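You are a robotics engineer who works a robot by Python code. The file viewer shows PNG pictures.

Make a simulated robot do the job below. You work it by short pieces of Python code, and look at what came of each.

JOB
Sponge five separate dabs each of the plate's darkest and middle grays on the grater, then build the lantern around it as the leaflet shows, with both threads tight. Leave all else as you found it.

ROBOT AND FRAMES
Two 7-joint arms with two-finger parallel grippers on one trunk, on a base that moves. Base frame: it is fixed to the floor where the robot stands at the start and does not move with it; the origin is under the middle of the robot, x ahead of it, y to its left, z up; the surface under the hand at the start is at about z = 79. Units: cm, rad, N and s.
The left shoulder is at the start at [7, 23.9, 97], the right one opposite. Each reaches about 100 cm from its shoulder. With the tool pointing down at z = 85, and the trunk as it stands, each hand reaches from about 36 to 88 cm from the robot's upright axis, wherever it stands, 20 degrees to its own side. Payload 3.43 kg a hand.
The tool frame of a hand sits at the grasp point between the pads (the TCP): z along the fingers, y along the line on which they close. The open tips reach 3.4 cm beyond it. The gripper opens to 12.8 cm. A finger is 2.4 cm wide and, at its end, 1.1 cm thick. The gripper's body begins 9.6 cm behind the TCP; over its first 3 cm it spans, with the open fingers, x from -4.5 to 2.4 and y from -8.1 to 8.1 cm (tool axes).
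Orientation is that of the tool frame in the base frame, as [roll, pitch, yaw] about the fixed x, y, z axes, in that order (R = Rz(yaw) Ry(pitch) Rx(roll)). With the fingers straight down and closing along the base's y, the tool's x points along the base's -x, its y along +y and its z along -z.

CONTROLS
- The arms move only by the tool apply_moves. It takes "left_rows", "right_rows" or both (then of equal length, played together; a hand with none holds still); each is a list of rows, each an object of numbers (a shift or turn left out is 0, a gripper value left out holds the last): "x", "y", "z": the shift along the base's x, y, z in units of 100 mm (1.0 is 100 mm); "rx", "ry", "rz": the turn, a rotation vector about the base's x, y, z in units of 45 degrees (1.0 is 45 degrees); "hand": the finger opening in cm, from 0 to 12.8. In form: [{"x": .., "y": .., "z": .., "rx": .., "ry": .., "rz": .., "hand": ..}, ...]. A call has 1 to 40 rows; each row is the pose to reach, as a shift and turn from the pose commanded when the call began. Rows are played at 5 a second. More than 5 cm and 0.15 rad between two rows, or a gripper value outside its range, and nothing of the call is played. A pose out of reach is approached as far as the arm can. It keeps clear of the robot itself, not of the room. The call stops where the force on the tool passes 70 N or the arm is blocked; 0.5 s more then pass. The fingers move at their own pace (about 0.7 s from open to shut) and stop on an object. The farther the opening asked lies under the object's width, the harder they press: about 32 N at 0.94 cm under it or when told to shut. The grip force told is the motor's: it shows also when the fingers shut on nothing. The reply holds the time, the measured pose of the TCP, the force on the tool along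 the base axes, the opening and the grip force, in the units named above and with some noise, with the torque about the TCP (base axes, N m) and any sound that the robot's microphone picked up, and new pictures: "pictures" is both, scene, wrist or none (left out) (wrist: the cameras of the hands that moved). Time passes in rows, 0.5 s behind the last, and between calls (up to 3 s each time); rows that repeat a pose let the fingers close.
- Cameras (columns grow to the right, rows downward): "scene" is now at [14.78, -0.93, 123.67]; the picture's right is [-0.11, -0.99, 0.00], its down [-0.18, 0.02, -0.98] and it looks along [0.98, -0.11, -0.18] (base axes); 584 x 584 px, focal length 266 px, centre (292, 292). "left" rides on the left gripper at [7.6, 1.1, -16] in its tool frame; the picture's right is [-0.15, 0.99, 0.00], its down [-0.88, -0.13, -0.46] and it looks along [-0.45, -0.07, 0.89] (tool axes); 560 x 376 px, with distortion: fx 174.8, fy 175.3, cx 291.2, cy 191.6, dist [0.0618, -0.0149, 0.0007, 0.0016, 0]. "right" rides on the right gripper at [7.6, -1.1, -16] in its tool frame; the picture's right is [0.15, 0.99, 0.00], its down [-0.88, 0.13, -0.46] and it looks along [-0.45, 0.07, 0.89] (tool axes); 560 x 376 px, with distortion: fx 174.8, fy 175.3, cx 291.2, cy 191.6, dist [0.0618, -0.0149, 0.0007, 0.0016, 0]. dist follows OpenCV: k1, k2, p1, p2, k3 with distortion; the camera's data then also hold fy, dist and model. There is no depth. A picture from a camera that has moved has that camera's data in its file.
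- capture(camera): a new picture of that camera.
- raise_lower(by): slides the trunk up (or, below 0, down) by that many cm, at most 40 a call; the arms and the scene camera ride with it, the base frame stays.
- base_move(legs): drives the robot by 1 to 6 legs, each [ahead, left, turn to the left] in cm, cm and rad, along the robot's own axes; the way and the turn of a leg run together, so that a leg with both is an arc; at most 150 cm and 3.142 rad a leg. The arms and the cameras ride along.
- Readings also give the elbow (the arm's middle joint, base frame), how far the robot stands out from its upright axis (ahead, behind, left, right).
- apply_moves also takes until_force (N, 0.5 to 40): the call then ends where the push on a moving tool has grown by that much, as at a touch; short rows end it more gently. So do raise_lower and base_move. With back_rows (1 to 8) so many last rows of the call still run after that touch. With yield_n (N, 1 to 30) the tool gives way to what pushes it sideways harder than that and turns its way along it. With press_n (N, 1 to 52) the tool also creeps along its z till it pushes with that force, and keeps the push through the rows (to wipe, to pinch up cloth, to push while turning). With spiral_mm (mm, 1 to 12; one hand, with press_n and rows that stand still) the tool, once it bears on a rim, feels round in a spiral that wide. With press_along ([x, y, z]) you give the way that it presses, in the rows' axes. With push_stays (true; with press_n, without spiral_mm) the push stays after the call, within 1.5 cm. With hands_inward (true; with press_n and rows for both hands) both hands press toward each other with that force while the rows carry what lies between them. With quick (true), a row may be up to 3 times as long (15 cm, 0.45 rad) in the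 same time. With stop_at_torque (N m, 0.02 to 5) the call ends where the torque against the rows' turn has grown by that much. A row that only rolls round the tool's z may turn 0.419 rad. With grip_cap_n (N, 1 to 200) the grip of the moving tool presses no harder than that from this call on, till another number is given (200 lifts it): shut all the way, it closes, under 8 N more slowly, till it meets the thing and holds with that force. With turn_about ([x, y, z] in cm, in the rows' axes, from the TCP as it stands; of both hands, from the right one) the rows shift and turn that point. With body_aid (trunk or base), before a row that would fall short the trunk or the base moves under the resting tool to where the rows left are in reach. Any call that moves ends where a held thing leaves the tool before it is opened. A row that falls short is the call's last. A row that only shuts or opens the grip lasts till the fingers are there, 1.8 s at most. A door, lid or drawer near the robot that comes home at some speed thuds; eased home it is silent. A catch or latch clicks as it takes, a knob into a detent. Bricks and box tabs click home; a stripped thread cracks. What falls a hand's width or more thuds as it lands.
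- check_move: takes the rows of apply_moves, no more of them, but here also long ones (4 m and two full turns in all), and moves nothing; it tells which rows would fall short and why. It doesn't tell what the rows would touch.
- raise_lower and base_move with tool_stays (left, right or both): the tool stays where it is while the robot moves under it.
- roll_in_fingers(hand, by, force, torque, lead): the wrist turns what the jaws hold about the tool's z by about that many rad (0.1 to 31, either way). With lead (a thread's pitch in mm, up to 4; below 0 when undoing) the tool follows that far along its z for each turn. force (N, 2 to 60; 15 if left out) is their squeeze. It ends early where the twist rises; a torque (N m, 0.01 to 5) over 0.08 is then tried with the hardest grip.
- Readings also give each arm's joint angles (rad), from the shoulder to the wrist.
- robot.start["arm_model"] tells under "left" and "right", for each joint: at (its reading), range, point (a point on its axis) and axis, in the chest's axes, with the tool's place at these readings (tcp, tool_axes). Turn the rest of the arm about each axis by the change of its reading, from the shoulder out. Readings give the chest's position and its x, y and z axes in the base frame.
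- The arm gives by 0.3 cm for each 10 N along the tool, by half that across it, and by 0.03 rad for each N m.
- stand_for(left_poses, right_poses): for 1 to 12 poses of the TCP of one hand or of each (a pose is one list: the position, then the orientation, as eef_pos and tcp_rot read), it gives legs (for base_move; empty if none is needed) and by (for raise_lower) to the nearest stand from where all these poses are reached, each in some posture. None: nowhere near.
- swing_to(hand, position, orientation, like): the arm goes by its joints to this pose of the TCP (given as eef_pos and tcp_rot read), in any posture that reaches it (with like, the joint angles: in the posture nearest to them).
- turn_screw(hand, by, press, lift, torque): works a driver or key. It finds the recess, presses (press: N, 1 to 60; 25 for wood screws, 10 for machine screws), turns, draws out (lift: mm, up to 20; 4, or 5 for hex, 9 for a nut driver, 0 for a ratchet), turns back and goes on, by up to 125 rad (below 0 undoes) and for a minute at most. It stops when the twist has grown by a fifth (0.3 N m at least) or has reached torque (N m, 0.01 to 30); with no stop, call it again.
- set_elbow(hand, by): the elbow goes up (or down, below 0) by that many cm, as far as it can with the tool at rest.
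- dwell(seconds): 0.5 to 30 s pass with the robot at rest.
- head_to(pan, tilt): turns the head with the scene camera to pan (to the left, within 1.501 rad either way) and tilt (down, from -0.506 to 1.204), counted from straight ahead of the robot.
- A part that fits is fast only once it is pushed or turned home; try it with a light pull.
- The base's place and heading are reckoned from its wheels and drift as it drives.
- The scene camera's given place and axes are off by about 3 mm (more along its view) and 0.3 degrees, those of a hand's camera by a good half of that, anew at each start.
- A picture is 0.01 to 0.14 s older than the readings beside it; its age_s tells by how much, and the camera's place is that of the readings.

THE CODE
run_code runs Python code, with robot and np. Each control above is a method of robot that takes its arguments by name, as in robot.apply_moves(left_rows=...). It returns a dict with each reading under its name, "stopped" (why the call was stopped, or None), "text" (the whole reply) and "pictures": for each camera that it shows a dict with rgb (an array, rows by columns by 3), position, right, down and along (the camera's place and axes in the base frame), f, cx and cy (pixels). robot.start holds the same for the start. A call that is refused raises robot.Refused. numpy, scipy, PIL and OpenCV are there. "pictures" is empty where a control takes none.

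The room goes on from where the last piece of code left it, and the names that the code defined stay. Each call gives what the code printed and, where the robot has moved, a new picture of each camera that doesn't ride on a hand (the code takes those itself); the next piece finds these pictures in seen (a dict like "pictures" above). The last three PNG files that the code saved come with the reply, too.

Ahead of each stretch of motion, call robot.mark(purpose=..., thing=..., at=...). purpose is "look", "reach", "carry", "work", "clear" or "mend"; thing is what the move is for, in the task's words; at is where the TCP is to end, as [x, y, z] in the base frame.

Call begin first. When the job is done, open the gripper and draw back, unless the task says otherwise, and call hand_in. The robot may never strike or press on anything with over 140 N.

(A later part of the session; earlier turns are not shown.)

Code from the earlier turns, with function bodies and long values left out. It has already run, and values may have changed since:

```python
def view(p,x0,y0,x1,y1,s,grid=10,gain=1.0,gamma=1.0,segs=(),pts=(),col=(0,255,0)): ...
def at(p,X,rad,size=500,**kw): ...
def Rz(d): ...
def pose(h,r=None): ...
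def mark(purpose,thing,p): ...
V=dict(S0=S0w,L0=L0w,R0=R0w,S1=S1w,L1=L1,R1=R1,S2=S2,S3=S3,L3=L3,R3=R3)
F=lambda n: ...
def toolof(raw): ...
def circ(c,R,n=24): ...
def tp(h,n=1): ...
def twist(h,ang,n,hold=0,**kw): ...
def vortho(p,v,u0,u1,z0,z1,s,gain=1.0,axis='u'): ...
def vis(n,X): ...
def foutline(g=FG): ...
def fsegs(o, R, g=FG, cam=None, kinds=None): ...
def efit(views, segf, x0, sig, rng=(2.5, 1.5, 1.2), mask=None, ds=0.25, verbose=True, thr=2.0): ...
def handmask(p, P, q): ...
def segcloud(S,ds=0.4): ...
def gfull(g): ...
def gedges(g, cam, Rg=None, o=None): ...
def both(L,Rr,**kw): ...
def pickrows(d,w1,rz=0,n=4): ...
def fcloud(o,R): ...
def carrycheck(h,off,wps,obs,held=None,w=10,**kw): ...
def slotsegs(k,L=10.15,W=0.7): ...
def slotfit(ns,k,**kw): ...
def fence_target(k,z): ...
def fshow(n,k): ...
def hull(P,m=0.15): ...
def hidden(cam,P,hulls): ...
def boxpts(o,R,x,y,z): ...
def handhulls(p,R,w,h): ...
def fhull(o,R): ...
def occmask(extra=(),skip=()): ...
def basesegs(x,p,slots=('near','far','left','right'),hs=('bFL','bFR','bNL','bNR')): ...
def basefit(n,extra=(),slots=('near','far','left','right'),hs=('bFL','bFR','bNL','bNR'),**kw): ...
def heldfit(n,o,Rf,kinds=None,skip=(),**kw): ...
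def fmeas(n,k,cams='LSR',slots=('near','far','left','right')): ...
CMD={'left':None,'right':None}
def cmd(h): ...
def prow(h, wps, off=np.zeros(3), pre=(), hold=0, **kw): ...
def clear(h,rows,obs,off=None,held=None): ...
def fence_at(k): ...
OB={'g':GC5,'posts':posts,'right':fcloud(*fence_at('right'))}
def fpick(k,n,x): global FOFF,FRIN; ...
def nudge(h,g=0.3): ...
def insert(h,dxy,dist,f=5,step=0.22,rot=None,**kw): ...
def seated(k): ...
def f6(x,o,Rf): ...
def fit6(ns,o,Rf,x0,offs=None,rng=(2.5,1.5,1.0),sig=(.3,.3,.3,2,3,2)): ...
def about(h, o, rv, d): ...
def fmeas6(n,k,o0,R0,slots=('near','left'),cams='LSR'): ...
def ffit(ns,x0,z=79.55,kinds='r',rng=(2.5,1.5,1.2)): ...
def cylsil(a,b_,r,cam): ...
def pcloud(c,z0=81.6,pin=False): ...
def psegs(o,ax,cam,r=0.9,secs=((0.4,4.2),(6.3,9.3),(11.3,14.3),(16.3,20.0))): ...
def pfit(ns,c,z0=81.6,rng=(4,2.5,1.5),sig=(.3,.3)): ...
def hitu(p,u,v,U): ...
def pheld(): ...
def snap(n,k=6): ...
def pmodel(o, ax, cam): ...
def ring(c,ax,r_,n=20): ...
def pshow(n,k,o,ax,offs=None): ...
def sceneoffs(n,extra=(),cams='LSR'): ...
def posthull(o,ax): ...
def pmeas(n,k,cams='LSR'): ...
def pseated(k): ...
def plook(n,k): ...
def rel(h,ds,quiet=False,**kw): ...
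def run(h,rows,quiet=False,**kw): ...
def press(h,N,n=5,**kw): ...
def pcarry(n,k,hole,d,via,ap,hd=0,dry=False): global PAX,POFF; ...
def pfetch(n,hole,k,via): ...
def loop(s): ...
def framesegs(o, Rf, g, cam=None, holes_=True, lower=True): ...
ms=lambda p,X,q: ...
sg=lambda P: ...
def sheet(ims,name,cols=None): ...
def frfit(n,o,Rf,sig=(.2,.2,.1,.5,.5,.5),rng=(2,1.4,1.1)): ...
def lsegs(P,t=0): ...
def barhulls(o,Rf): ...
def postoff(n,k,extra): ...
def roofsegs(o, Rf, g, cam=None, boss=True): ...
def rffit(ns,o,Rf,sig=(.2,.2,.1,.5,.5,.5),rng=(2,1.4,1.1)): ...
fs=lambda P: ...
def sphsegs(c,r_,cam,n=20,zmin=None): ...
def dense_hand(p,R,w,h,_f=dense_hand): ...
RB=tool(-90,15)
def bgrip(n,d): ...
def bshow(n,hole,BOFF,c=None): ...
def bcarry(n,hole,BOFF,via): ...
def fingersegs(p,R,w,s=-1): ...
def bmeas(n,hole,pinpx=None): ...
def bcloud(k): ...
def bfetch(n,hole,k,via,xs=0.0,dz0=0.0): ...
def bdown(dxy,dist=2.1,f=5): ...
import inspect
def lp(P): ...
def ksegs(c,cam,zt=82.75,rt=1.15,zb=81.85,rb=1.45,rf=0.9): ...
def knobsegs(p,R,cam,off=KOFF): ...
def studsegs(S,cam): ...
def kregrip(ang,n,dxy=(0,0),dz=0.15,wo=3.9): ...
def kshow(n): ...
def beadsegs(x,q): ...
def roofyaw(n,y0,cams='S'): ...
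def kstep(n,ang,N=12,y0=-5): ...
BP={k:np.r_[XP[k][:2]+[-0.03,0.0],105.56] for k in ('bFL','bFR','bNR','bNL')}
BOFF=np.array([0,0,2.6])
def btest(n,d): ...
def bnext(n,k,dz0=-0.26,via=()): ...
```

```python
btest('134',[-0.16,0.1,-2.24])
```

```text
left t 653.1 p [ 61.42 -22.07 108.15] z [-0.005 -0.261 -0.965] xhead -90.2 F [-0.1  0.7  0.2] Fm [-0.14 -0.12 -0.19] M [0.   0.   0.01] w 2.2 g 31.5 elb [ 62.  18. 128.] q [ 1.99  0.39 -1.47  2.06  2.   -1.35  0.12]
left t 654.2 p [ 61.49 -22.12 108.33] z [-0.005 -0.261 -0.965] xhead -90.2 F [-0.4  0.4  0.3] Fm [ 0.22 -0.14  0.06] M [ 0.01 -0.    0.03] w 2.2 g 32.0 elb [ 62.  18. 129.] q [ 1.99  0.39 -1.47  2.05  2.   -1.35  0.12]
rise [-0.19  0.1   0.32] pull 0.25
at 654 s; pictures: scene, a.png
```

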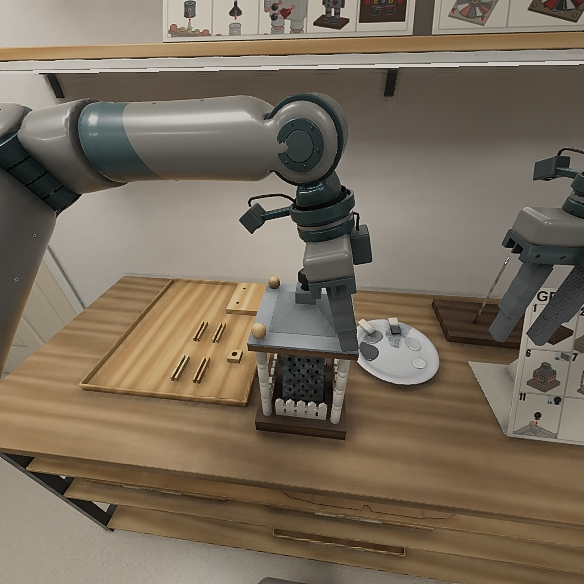

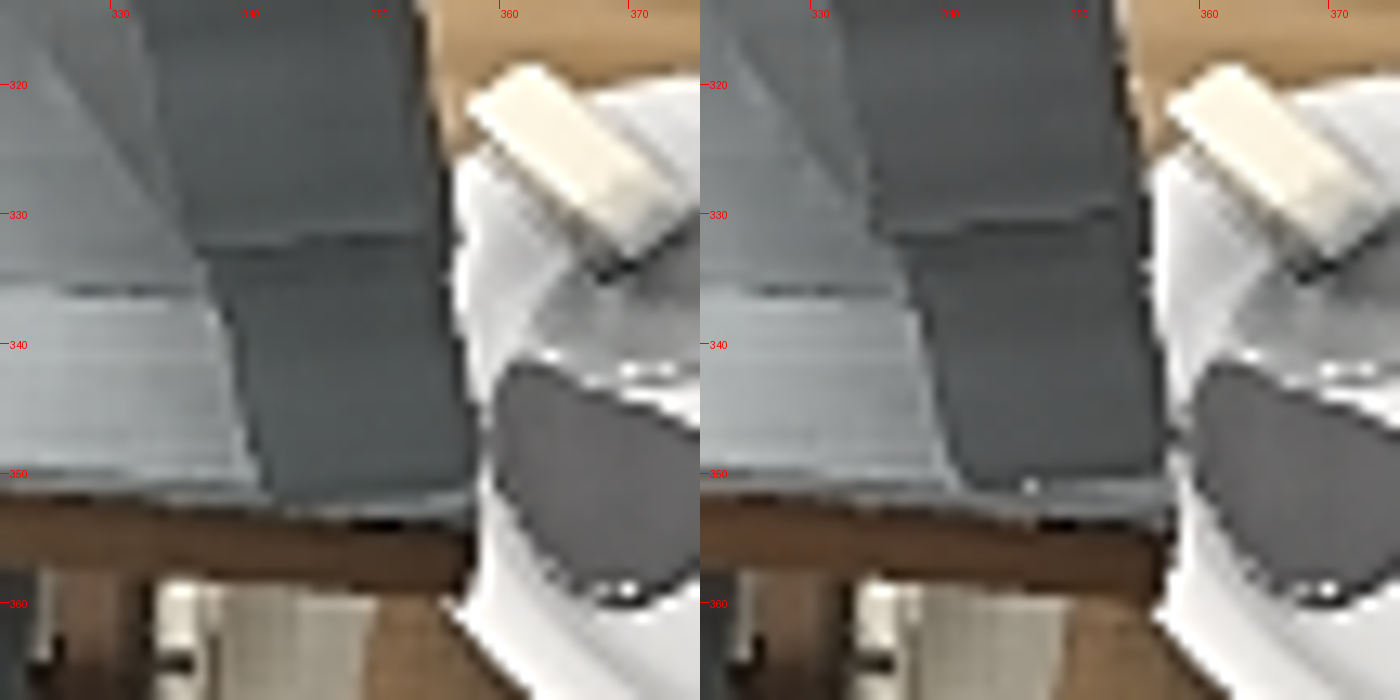

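```python
def bredo(up=0.65):
    rel('left',[(0,0,up*.6),(0,0,up)],quiet=True)
    r=rel('left',[(0,0,-z) for z in np.arange(0.12,up+0.26+0.45,0.16)],until_force=5); print('bead',(tp('left')[0]+RB@BOFF).round(2))
    if 'snap' in r['text']:
        r=rel('left',[(0,0,.14),(0,0,.26),(0,0,.26),(0,0,.26),(0,0,.26)]); print('bead',(tp('left')[0]+RB@BOFF).round(2))
    return r
r=bredo()
```

```text
left t 657.1 p [ 61.39 -22.06 108.04] z [-0.001 -0.264 -0.965] xhead -90.3 F [ 1.  -0.2  5.3]  M [-0.1  -0.09  0.02] w 2.2 g 31.6 elb [ 62.  18. 128.] q [ 1.98  0.4  -1.47  2.06  1.99 -1.35  0.12]
  >> ['heard: snap']
bead [ 61.38 -22.76 105.45]
left t 658.1 p [ 61.44 -22.12 107.96] z [ 0.    -0.265 -0.964] xhead -90.3 F [ 1.7 -0.3  0. ] Fm [0.61 0.05 0.17] M [-0.05 -0.17  0.03] w 2.2 g 31.8 elb [ 62.  18. 128.] q [ 1.98  0.39 -1.47  2.06  1.99 -1.35  0.13]
bead [ 61.54 -22.92 105.52]
at 658 s; pictures: scene
```

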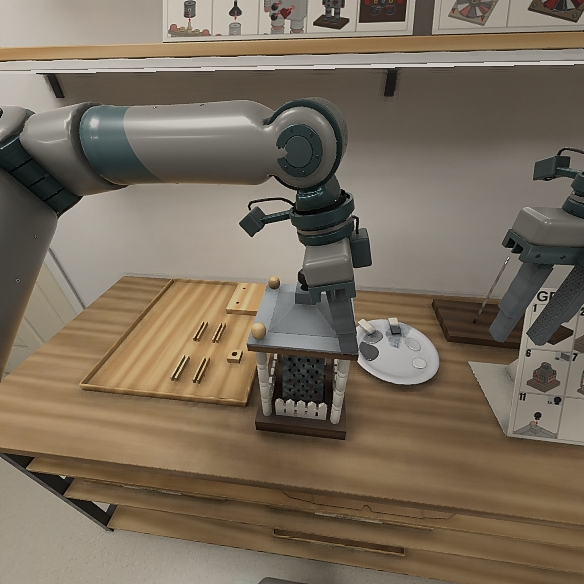

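```python
r=rel('left',[(0,0,.14),(0,0,.26),(0,0,.26),(0,0,.26),(0,0,.26)]); print('bead',(tp('left')[0]+RB@BOFF).round(2))
```

```text
left t 659.2 p [ 61.39 -22.14 108.25] z [-0.001 -0.265 -0.964] xhead -90.3 F [ 0.4  0.2 -1.6] Fm [ 0.42 -0.22 -2.04] M [-0.04 -0.09  0.  ] w 2.2 g 31.9 elb [ 62.  18. 128.] q [ 1.99  0.39 -1.47  2.06  2.   -1.35  0.12]
bead [ 61.52 -22.72 105.64]
at 659 s; pictures: scene
```

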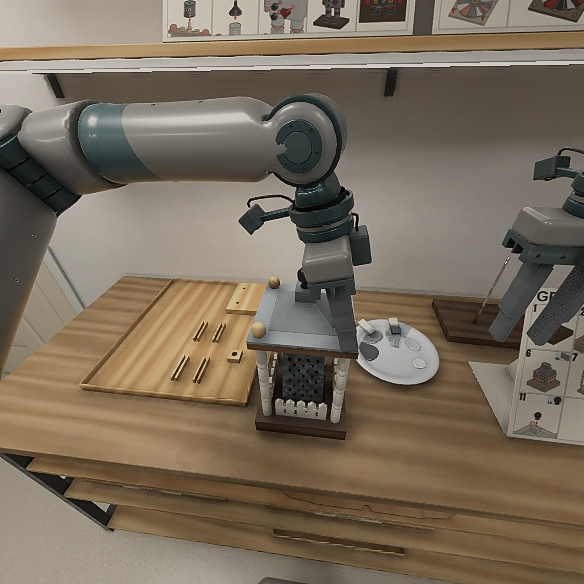

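```python
bnext('135','bNL',dz0=-0.26)
```

```text
12 {'bNR': [1.2, 1], 'bNL': [2.1, 8], 'frame': [1.2, 1], 'roof': [0.7, 1], 'beadbNR': [0.5, 1], 'beadbNL': [1.1, 8], 'knob': [1.6, 4]}
Traceback (most recent call last):
  File "code221", line 1, in <module>
    bnext('135','bNL',dz0=-0.26)
    ~~~~~^^^^^^^^^^^^^^^^^^^^^^^
  File "code215", line 7, in bnext
    assert min(v[0] for j,v in cl.items())>0.5 and cl['knob'][0]>1.2
           ^^^^^^^^^^^^^^^^^^^^^^^^^^^^^^^^^^^^^^^^^^^^^^^^^^^^^^^^^
AssertionError
at 659 s; pictures: none, as the robot has not moved
```

```python
src=inspect.getsource(bnext).replace('>0.5 and','>0.35 and'); exec(src)
bnext('135','bNL',dz0=-0.26)
```

```text
12 {'bNR': [1.2, 1], 'bNL': [2.1, 8], 'frame': [1.2, 1], 'roof': [0.7, 1], 'beadbNR': [0.5, 1], 'beadbNL': [1.1, 8], 'knob': [1.6, 4]}
left t 662.8 p [ 61.58  -8.37 110.37] z [-0.003 -0.261 -0.965] xhead -90.3 F [-0.   0.8 -0.1]  M [-0.03  0.02  0.  ] w 3.62 g 0.1 elb [ 56.  30. 126.] q [ 2.    0.72 -1.42  2.15  2.1  -1.48 -0.07]
[ 61.548  -8.583 110.456] [ 61.541  -8.544 110.384] bead - pads [-0.01  0.01 -2.39]
at 663 s; pictures: scene, a.png
```

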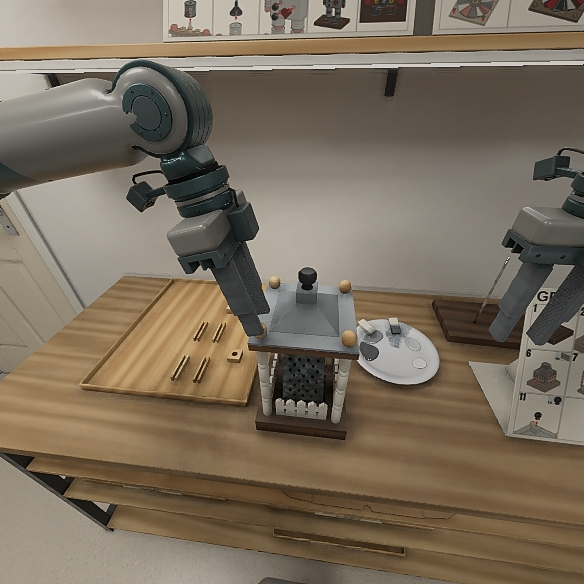

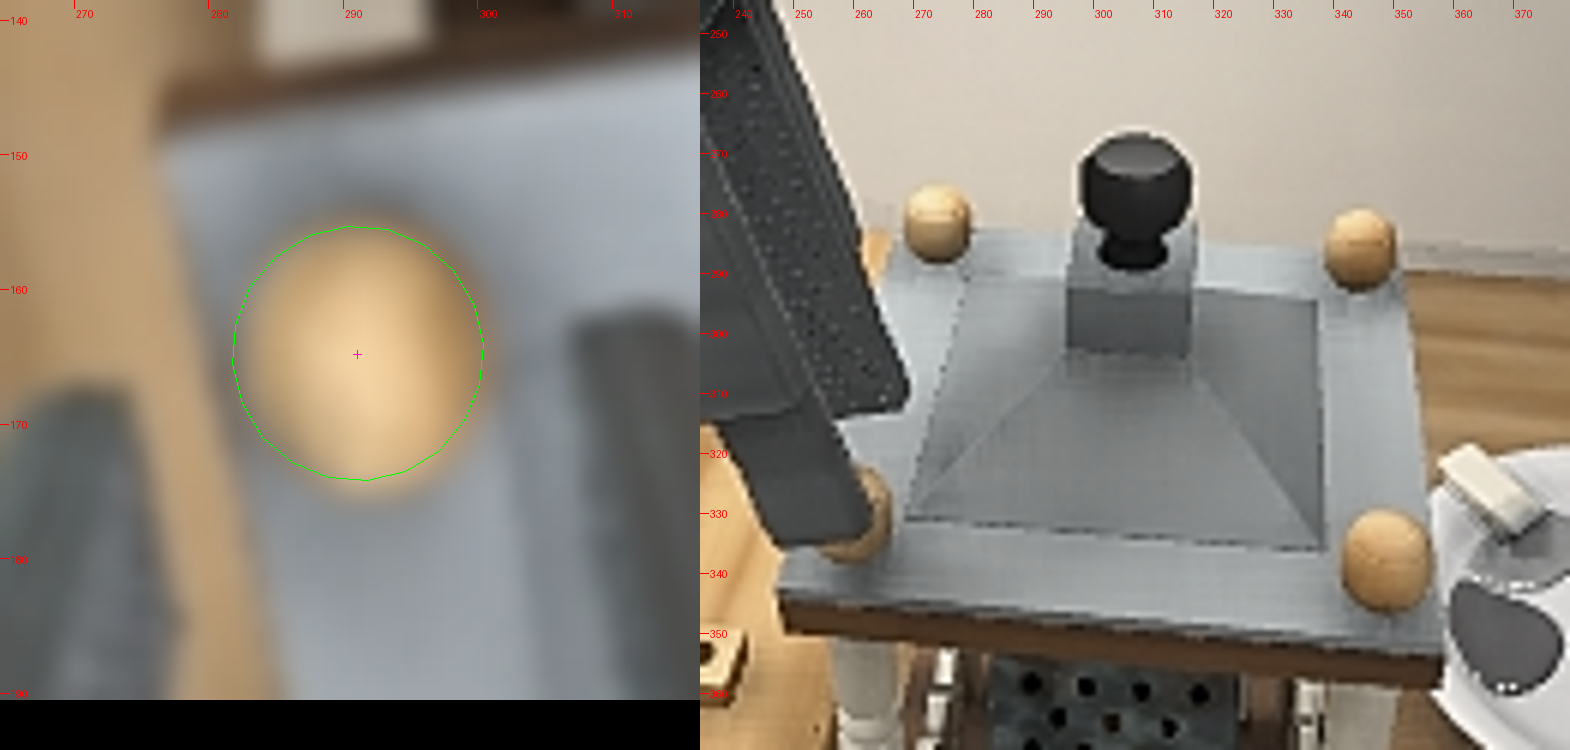

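```python
btest('136',[0.07,-0.03,-2.36])
```

```text
left t 664.9 p [ 61.55  -8.62 108.24] z [ 0.001 -0.26  -0.966] xhead -89.7 F [-0.5 -0.2 -1.3] Fm [-0.26  0.02  0.21] M [-0.    0.03  0.01] w 2.07 g 32.5 elb [ 57.  31. 125.] q [ 1.96  0.73 -1.44  2.19  2.06 -1.45 -0.05]
left t 666.0 p [ 61.6  -8.6 108.4] z [ 0.001 -0.26  -0.966] xhead -89.7 F [ 0.3  0.3 -0.2] Fm [ 0.04  0.22 -0.07] M [-0.05 -0.03 -0.01] w 2.07 g 32.1 elb [ 56.  30. 125.] q [ 1.97  0.73 -1.43  2.19  2.06 -1.45 -0.05]
rise [-0.01 -0.15  0.2 ] pull -0.28
at 666 s; pictures: scene, a.png
```

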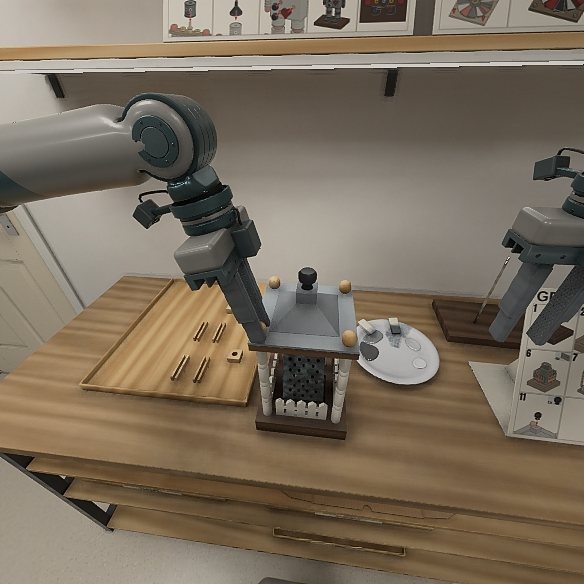

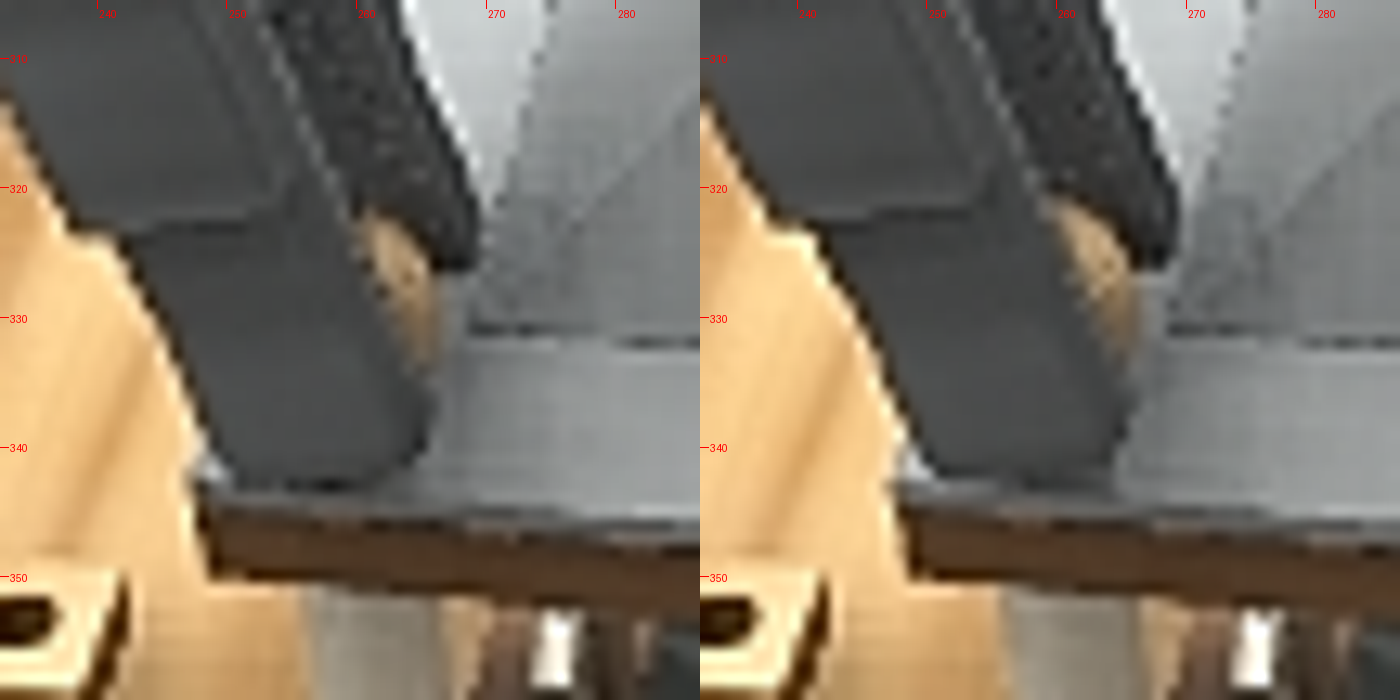

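```python
up=0.65
rel('left',[(0,0,up*.6),(0,0,up)],quiet=True)
r=rel('left',[(0,0,-z) for z in np.arange(0.12,up+0.26+0.45,0.16)],until_force=5); print('bead',(tp('left')[0]+RB@BOFF).round(2))
if 'snap' in r['text']:
    h=0.26+max(0,r['left_wrist_force'][2])*0.045; print(h)
    r=rel('left',[(0,0,h*.55)]+[(0,0,h)]*4); print('bead',(tp('left')[0]+RB@BOFF).round(2))
```

```text
left t 669.2 p [ 61.54  -8.54 108.09] z [ 0.001 -0.261 -0.965] xhead -89.7 F [-0.6 -0.4 -0.6]  M [-0.07  0.   -0.02] w 2.07 g 31.9 elb [ 56.  30. 125.] q [ 1.96  0.73 -1.43  2.19  2.05 -1.45 -0.05]
  >> ['heard: snap', "stopped in row 8 (left hand): the force on the tool changed by as much as was asked; the commanded pose now lies on the row's line, as far along as the tool got"]
bead [ 61.72  -9.25 105.57]
0.26
left t 670.2 p [ 61.54  -8.57 108.25] z [ 0.002 -0.26  -0.966] xhead -89.7 F [ 0.4 -0.2 -2.2] Fm [ 0.38  0.18 -2.39] M [ 0.03 -0.03  0.01] w 2.07 g 31.6 elb [ 57.  30. 125.] q [ 1.96  0.72 -1.43  2.19  2.05 -1.45 -0.04]
bead [ 61.52  -9.35 105.8 ]
at 670 s; pictures: scene
```

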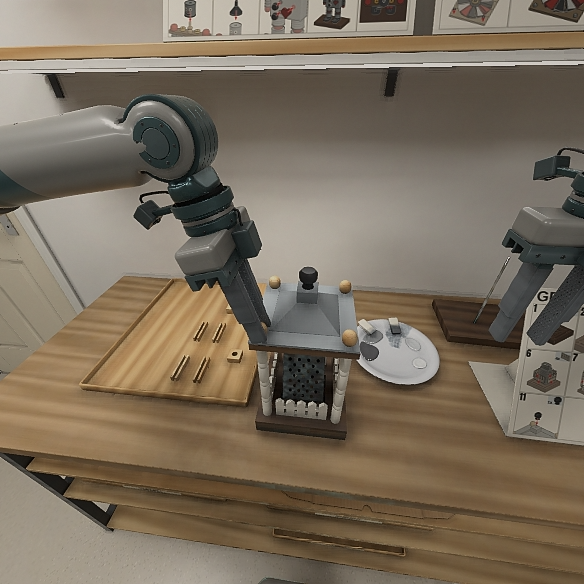

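```python
p,R=tp('left'); CMD['left']=(0.5*(p+pose('left')[0])+[0,0,0.05],R); pl,Rl=CMD['left']
pre=[(0,0,-0.28),(0,0,-0.28,{'hand':3.3}),(0,0,-0.22,{'hand':3.6})]
tf=np.array([62,13,112.0])
wps=[(pl+[0,0.7,4.2],Rl,3.8),([61.7,0,113],RB,5),(tf,RB,6)]
rows=prow('left',wps,pre=pre,blend=1.2); cl=clear('left',rows[2:],OB); print(len(rows),{j:v for j,v in cl.items() if v[0]<4})
mark('clear','lantern',tf)
r=run('left',rows); snap('137'); x=roofyaw('137',0.5)
sheet([view(F('S137'),225,250,450,455,5,gain=1.3)],'a.png')
sheet([view(F('L137'),0,0,560,376,1.7,grid=40),view(F('R137'),0,0,300,200,3.1,grid=40,gain=1.2)],'b.png')
```

```text
13 {'bNL': [1.4, 1], 'frame': [1.2, 1], 'roof': [0.8, 1], 'beadbNL': [0.7, 1]}
left t 673.7 p [ 62.    13.24 111.81] z [-0.    -0.266 -0.964] xhead -89.9 F [ 0.2 -0.4 -0.8]  M [-0.01  0.01 -0.02] w 6.04 g 0.1 elb [ 43.  43. 119.] q [ 1.95  1.18 -1.33  2.05  2.15 -1.78 -0.53]
fit [-0.357  0.04  -0.245 -0.216] res 0.55 [143]
at 674 s; pictures: scene, a.png, b.png
```

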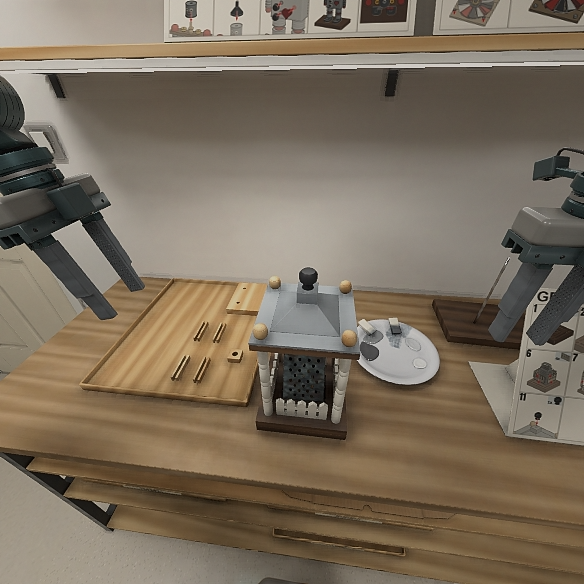

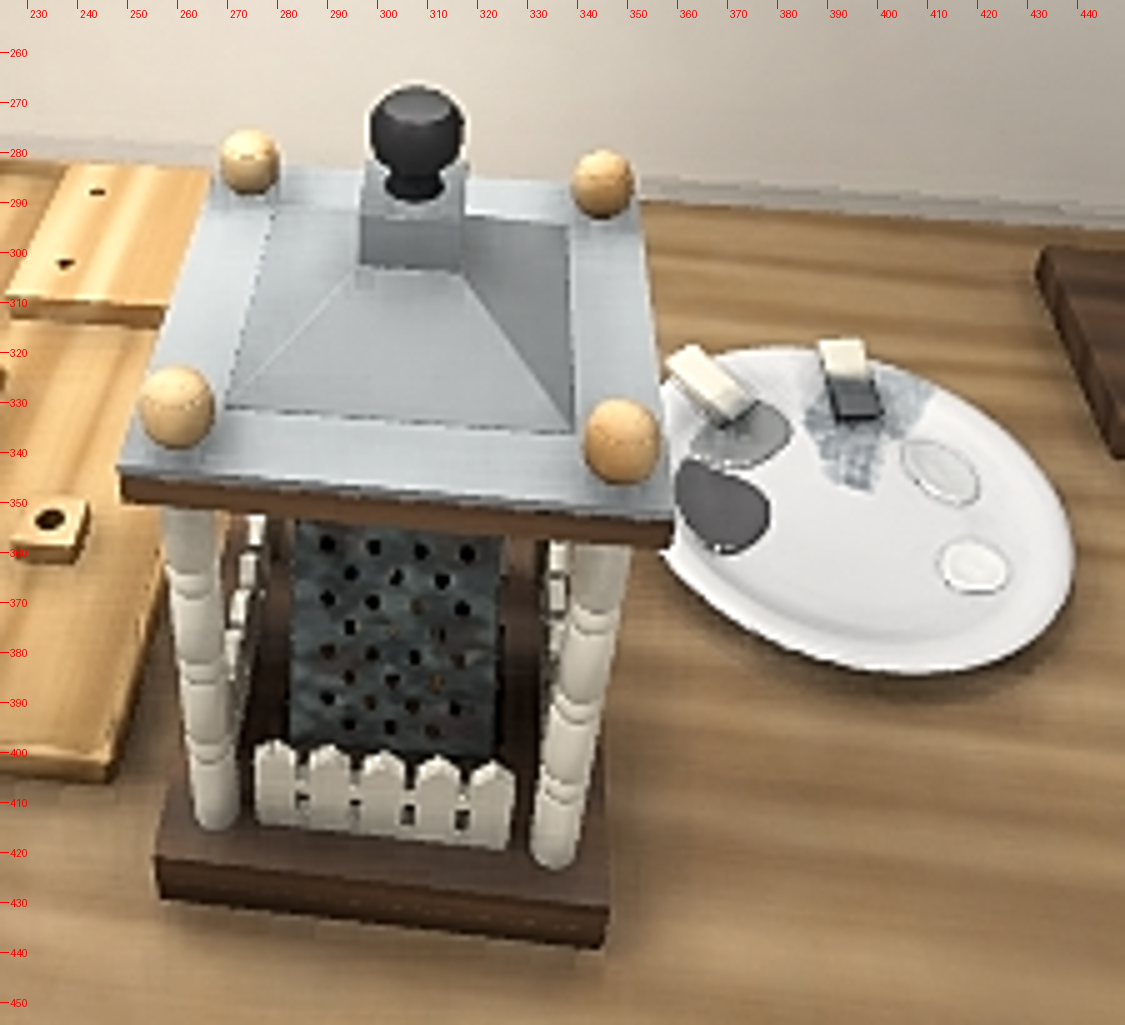

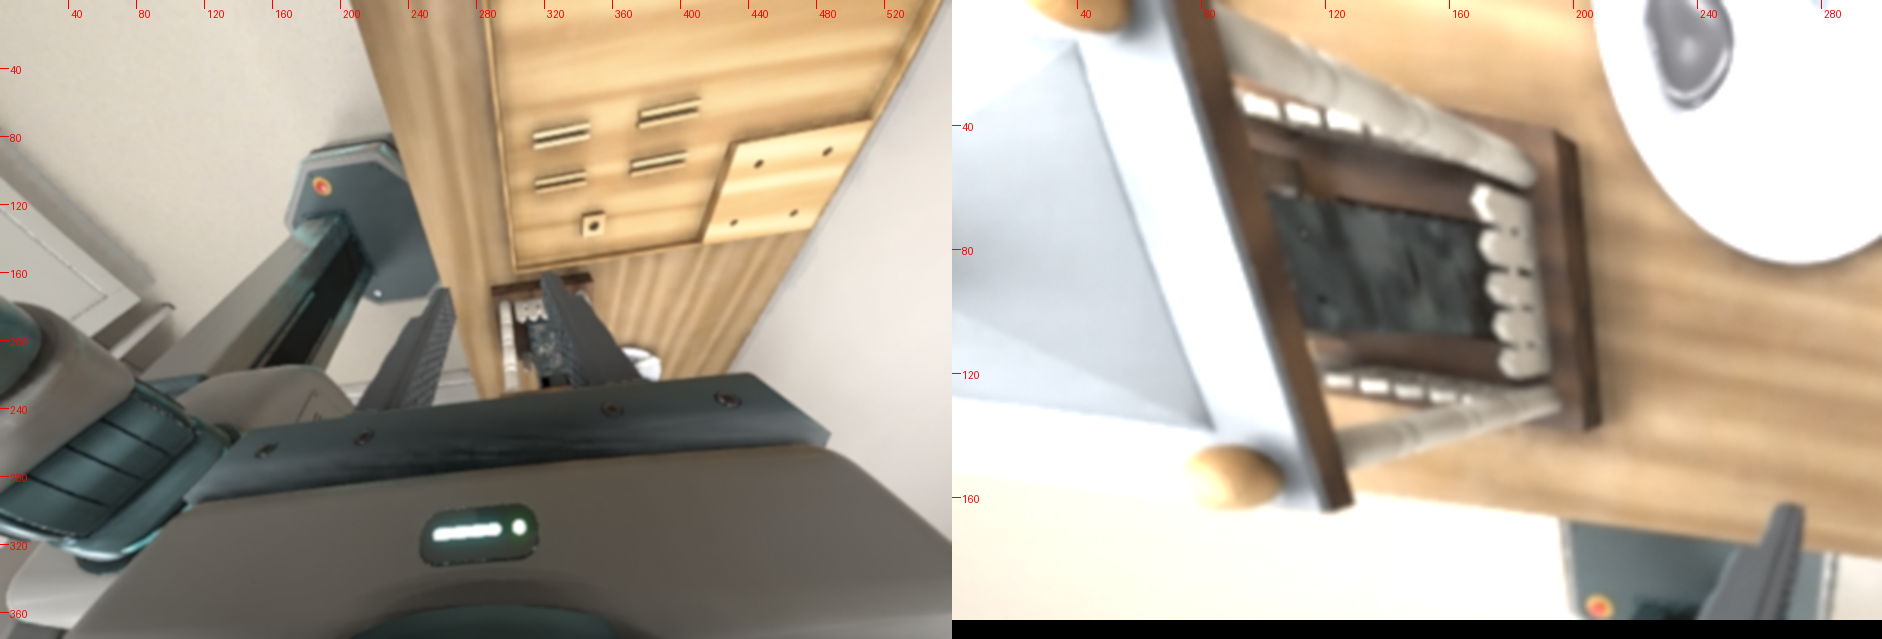

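```python
ims=[view(F('S'+k),240,255,370,445,4.8,gain=1.3,grid=10) for k in ('99','117','137')]
sheet(ims,'a.png')
P=F('S137'); S=np.array([68.3,-15.97,109.2])
x=efit([P],lambda x,q:lp([np.array([x[0],x[1],109.22])+Rz(0)@np.array([a,b,0])*1.66 for a,b in [(1,1),(1,-1),(-1,-1),(-1,1),(1,1)]]),S[:2],[.3,.3],rng=(1.5,1.2),ds=0.1); S=np.r_[x,109.22]
sg=lp(circ(S,.85))+lp(circ(S+[0,0,3.23],1.17))+sphsegs(S+[0,0,2.27],1.45,P['position'])+lp([S+np.array([a,b,0])*1.66 for a,b in [(1,1),(1,-1),(-1,-1),(-1,1),(1,1)]])
sheet([at(P,S+[0,0,1.2],3.3,700,gain=1.4,segs=sg),at(P,S+[0,0,1.2],3.3,700,gain=1.4)],'b.png')
sheet([view(F('R'+k),0,0,230,180,4,grid=20) for k in ('117','137')],'c.png')
```

```text
fit [ 68.332 -15.909] res 0.20 [116]
at 674 s; pictures: a.png, b.png, c.png
```

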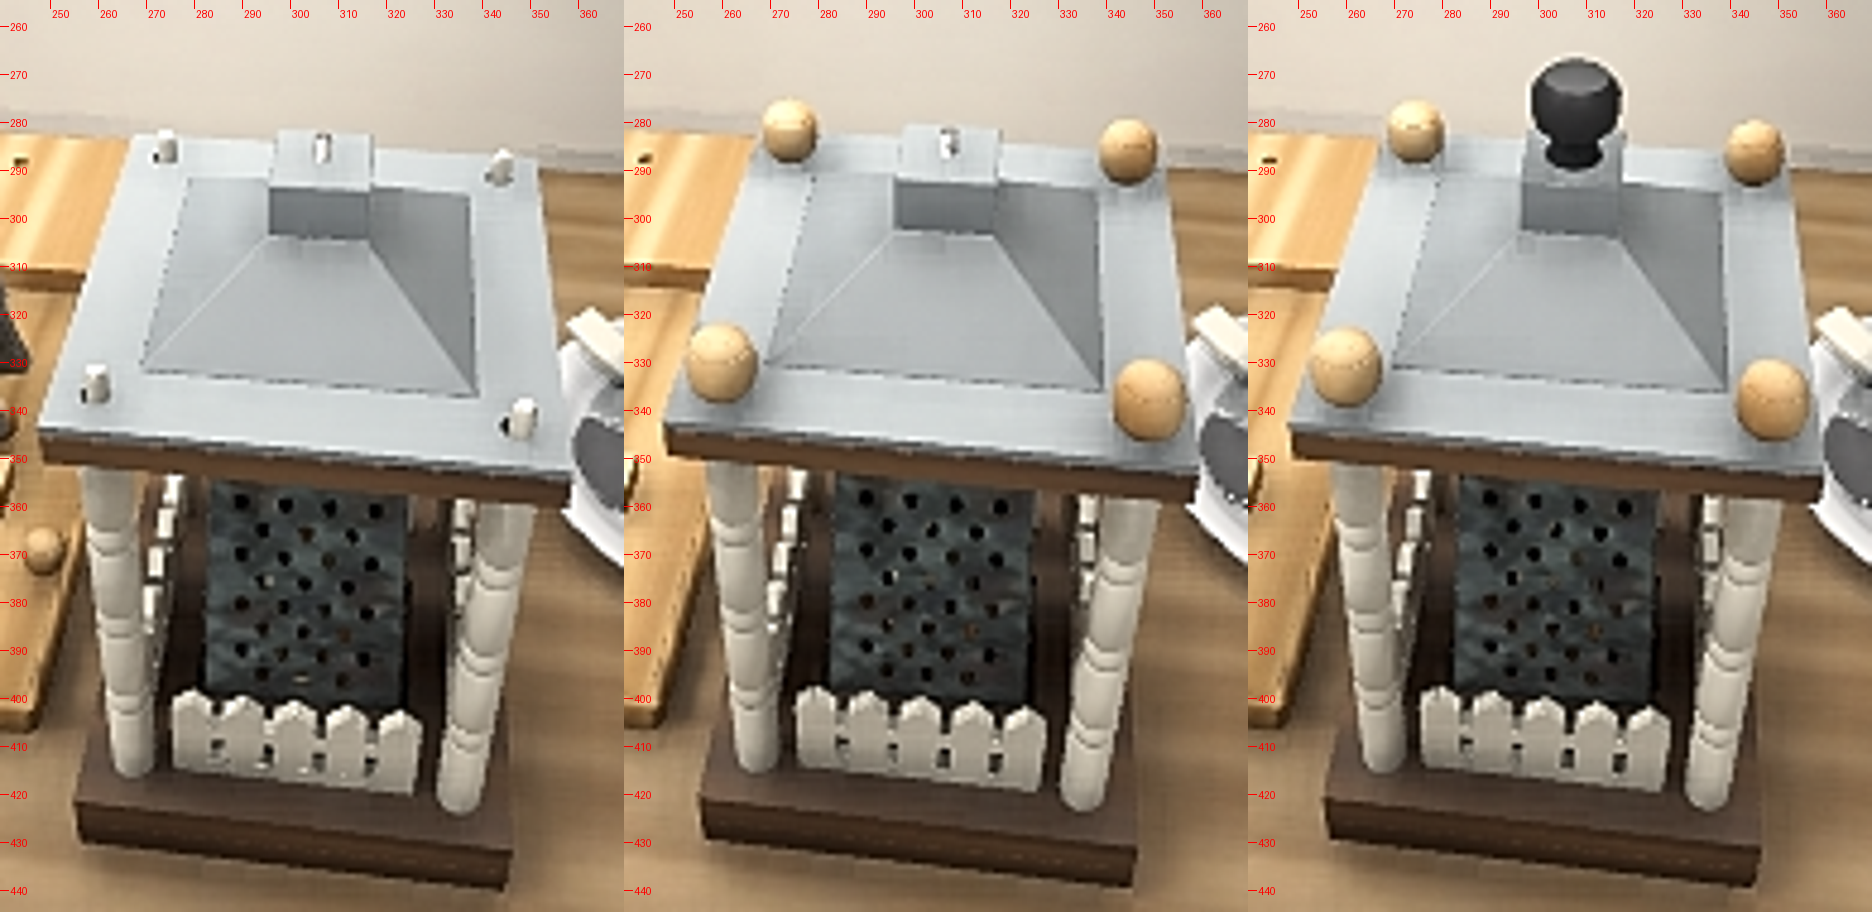

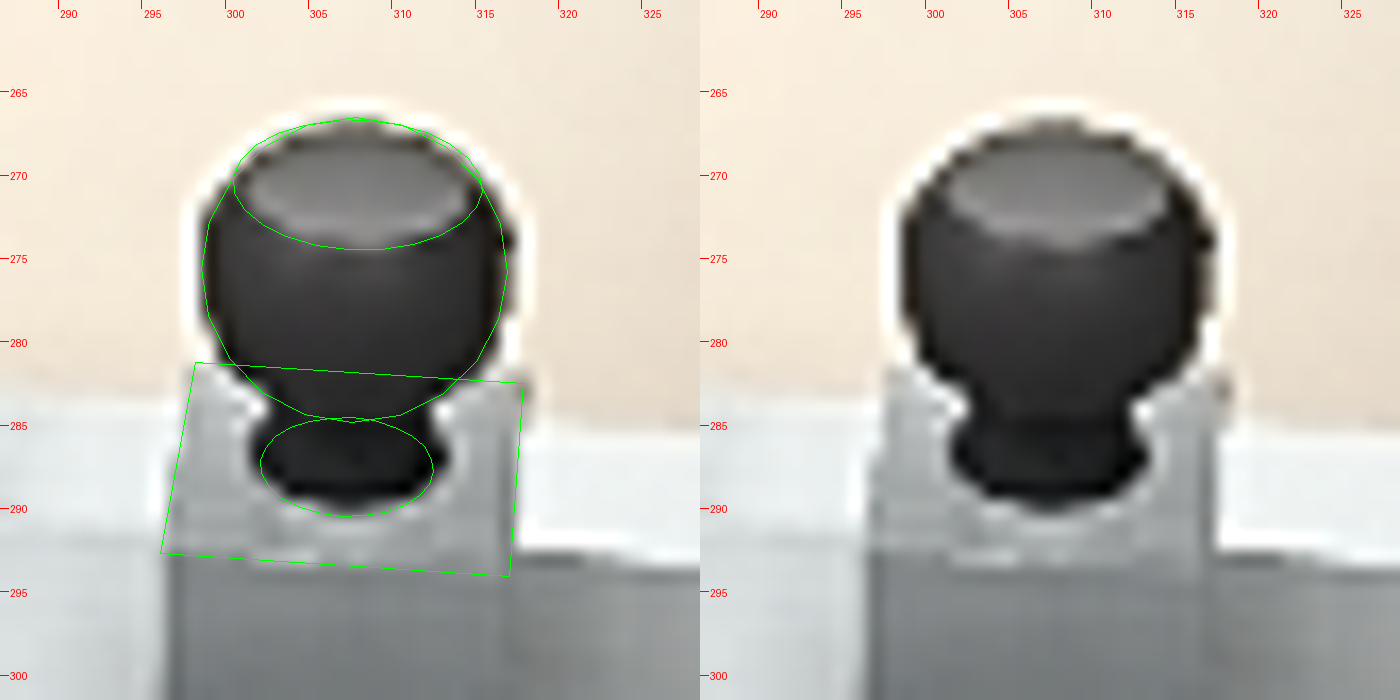

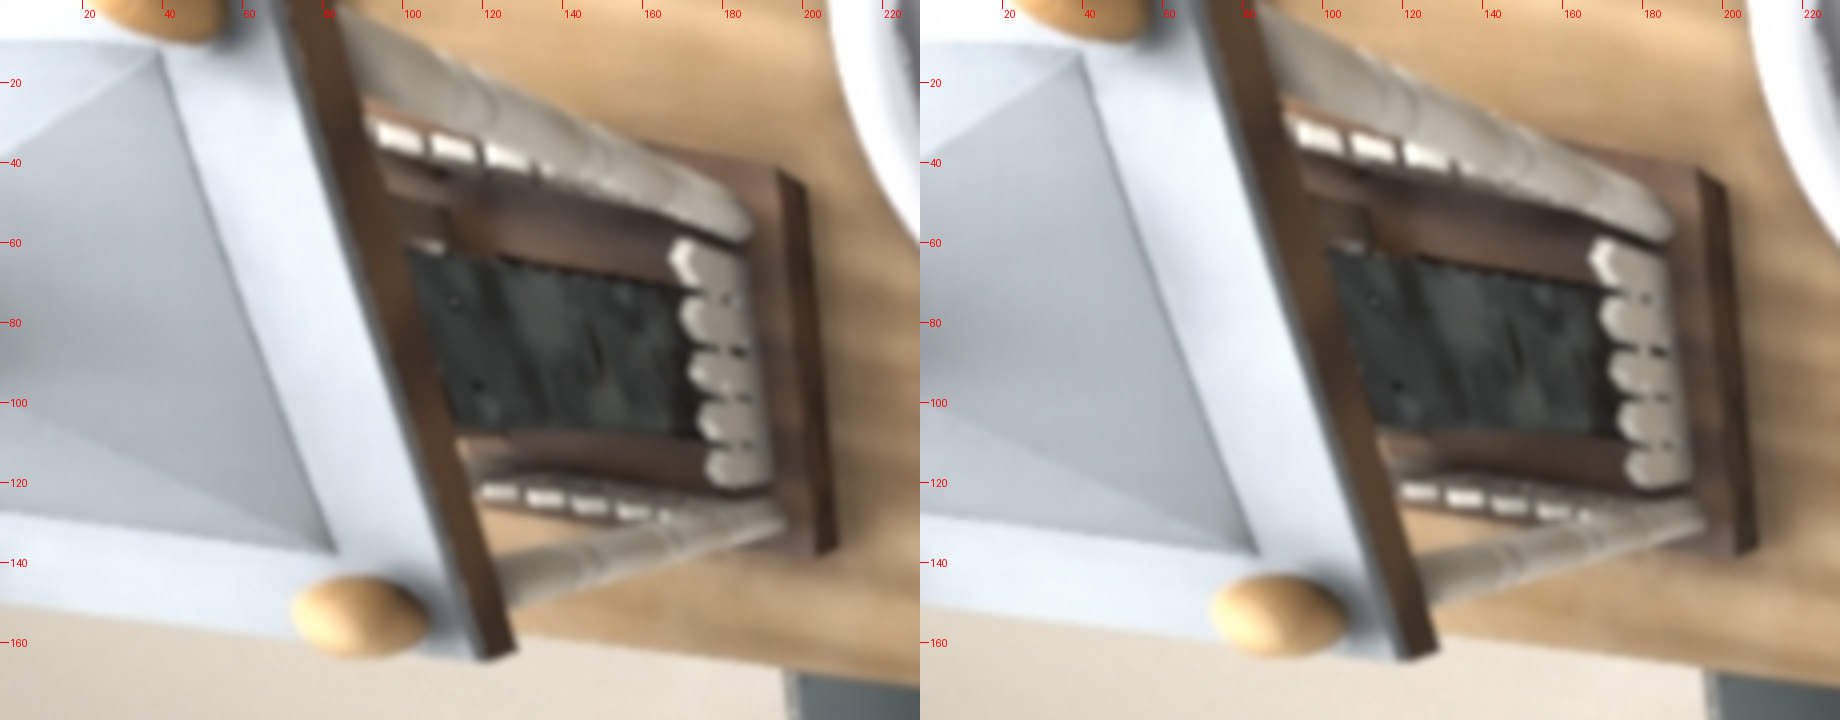

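Request:
hand_in()

```text
Handed in.
```

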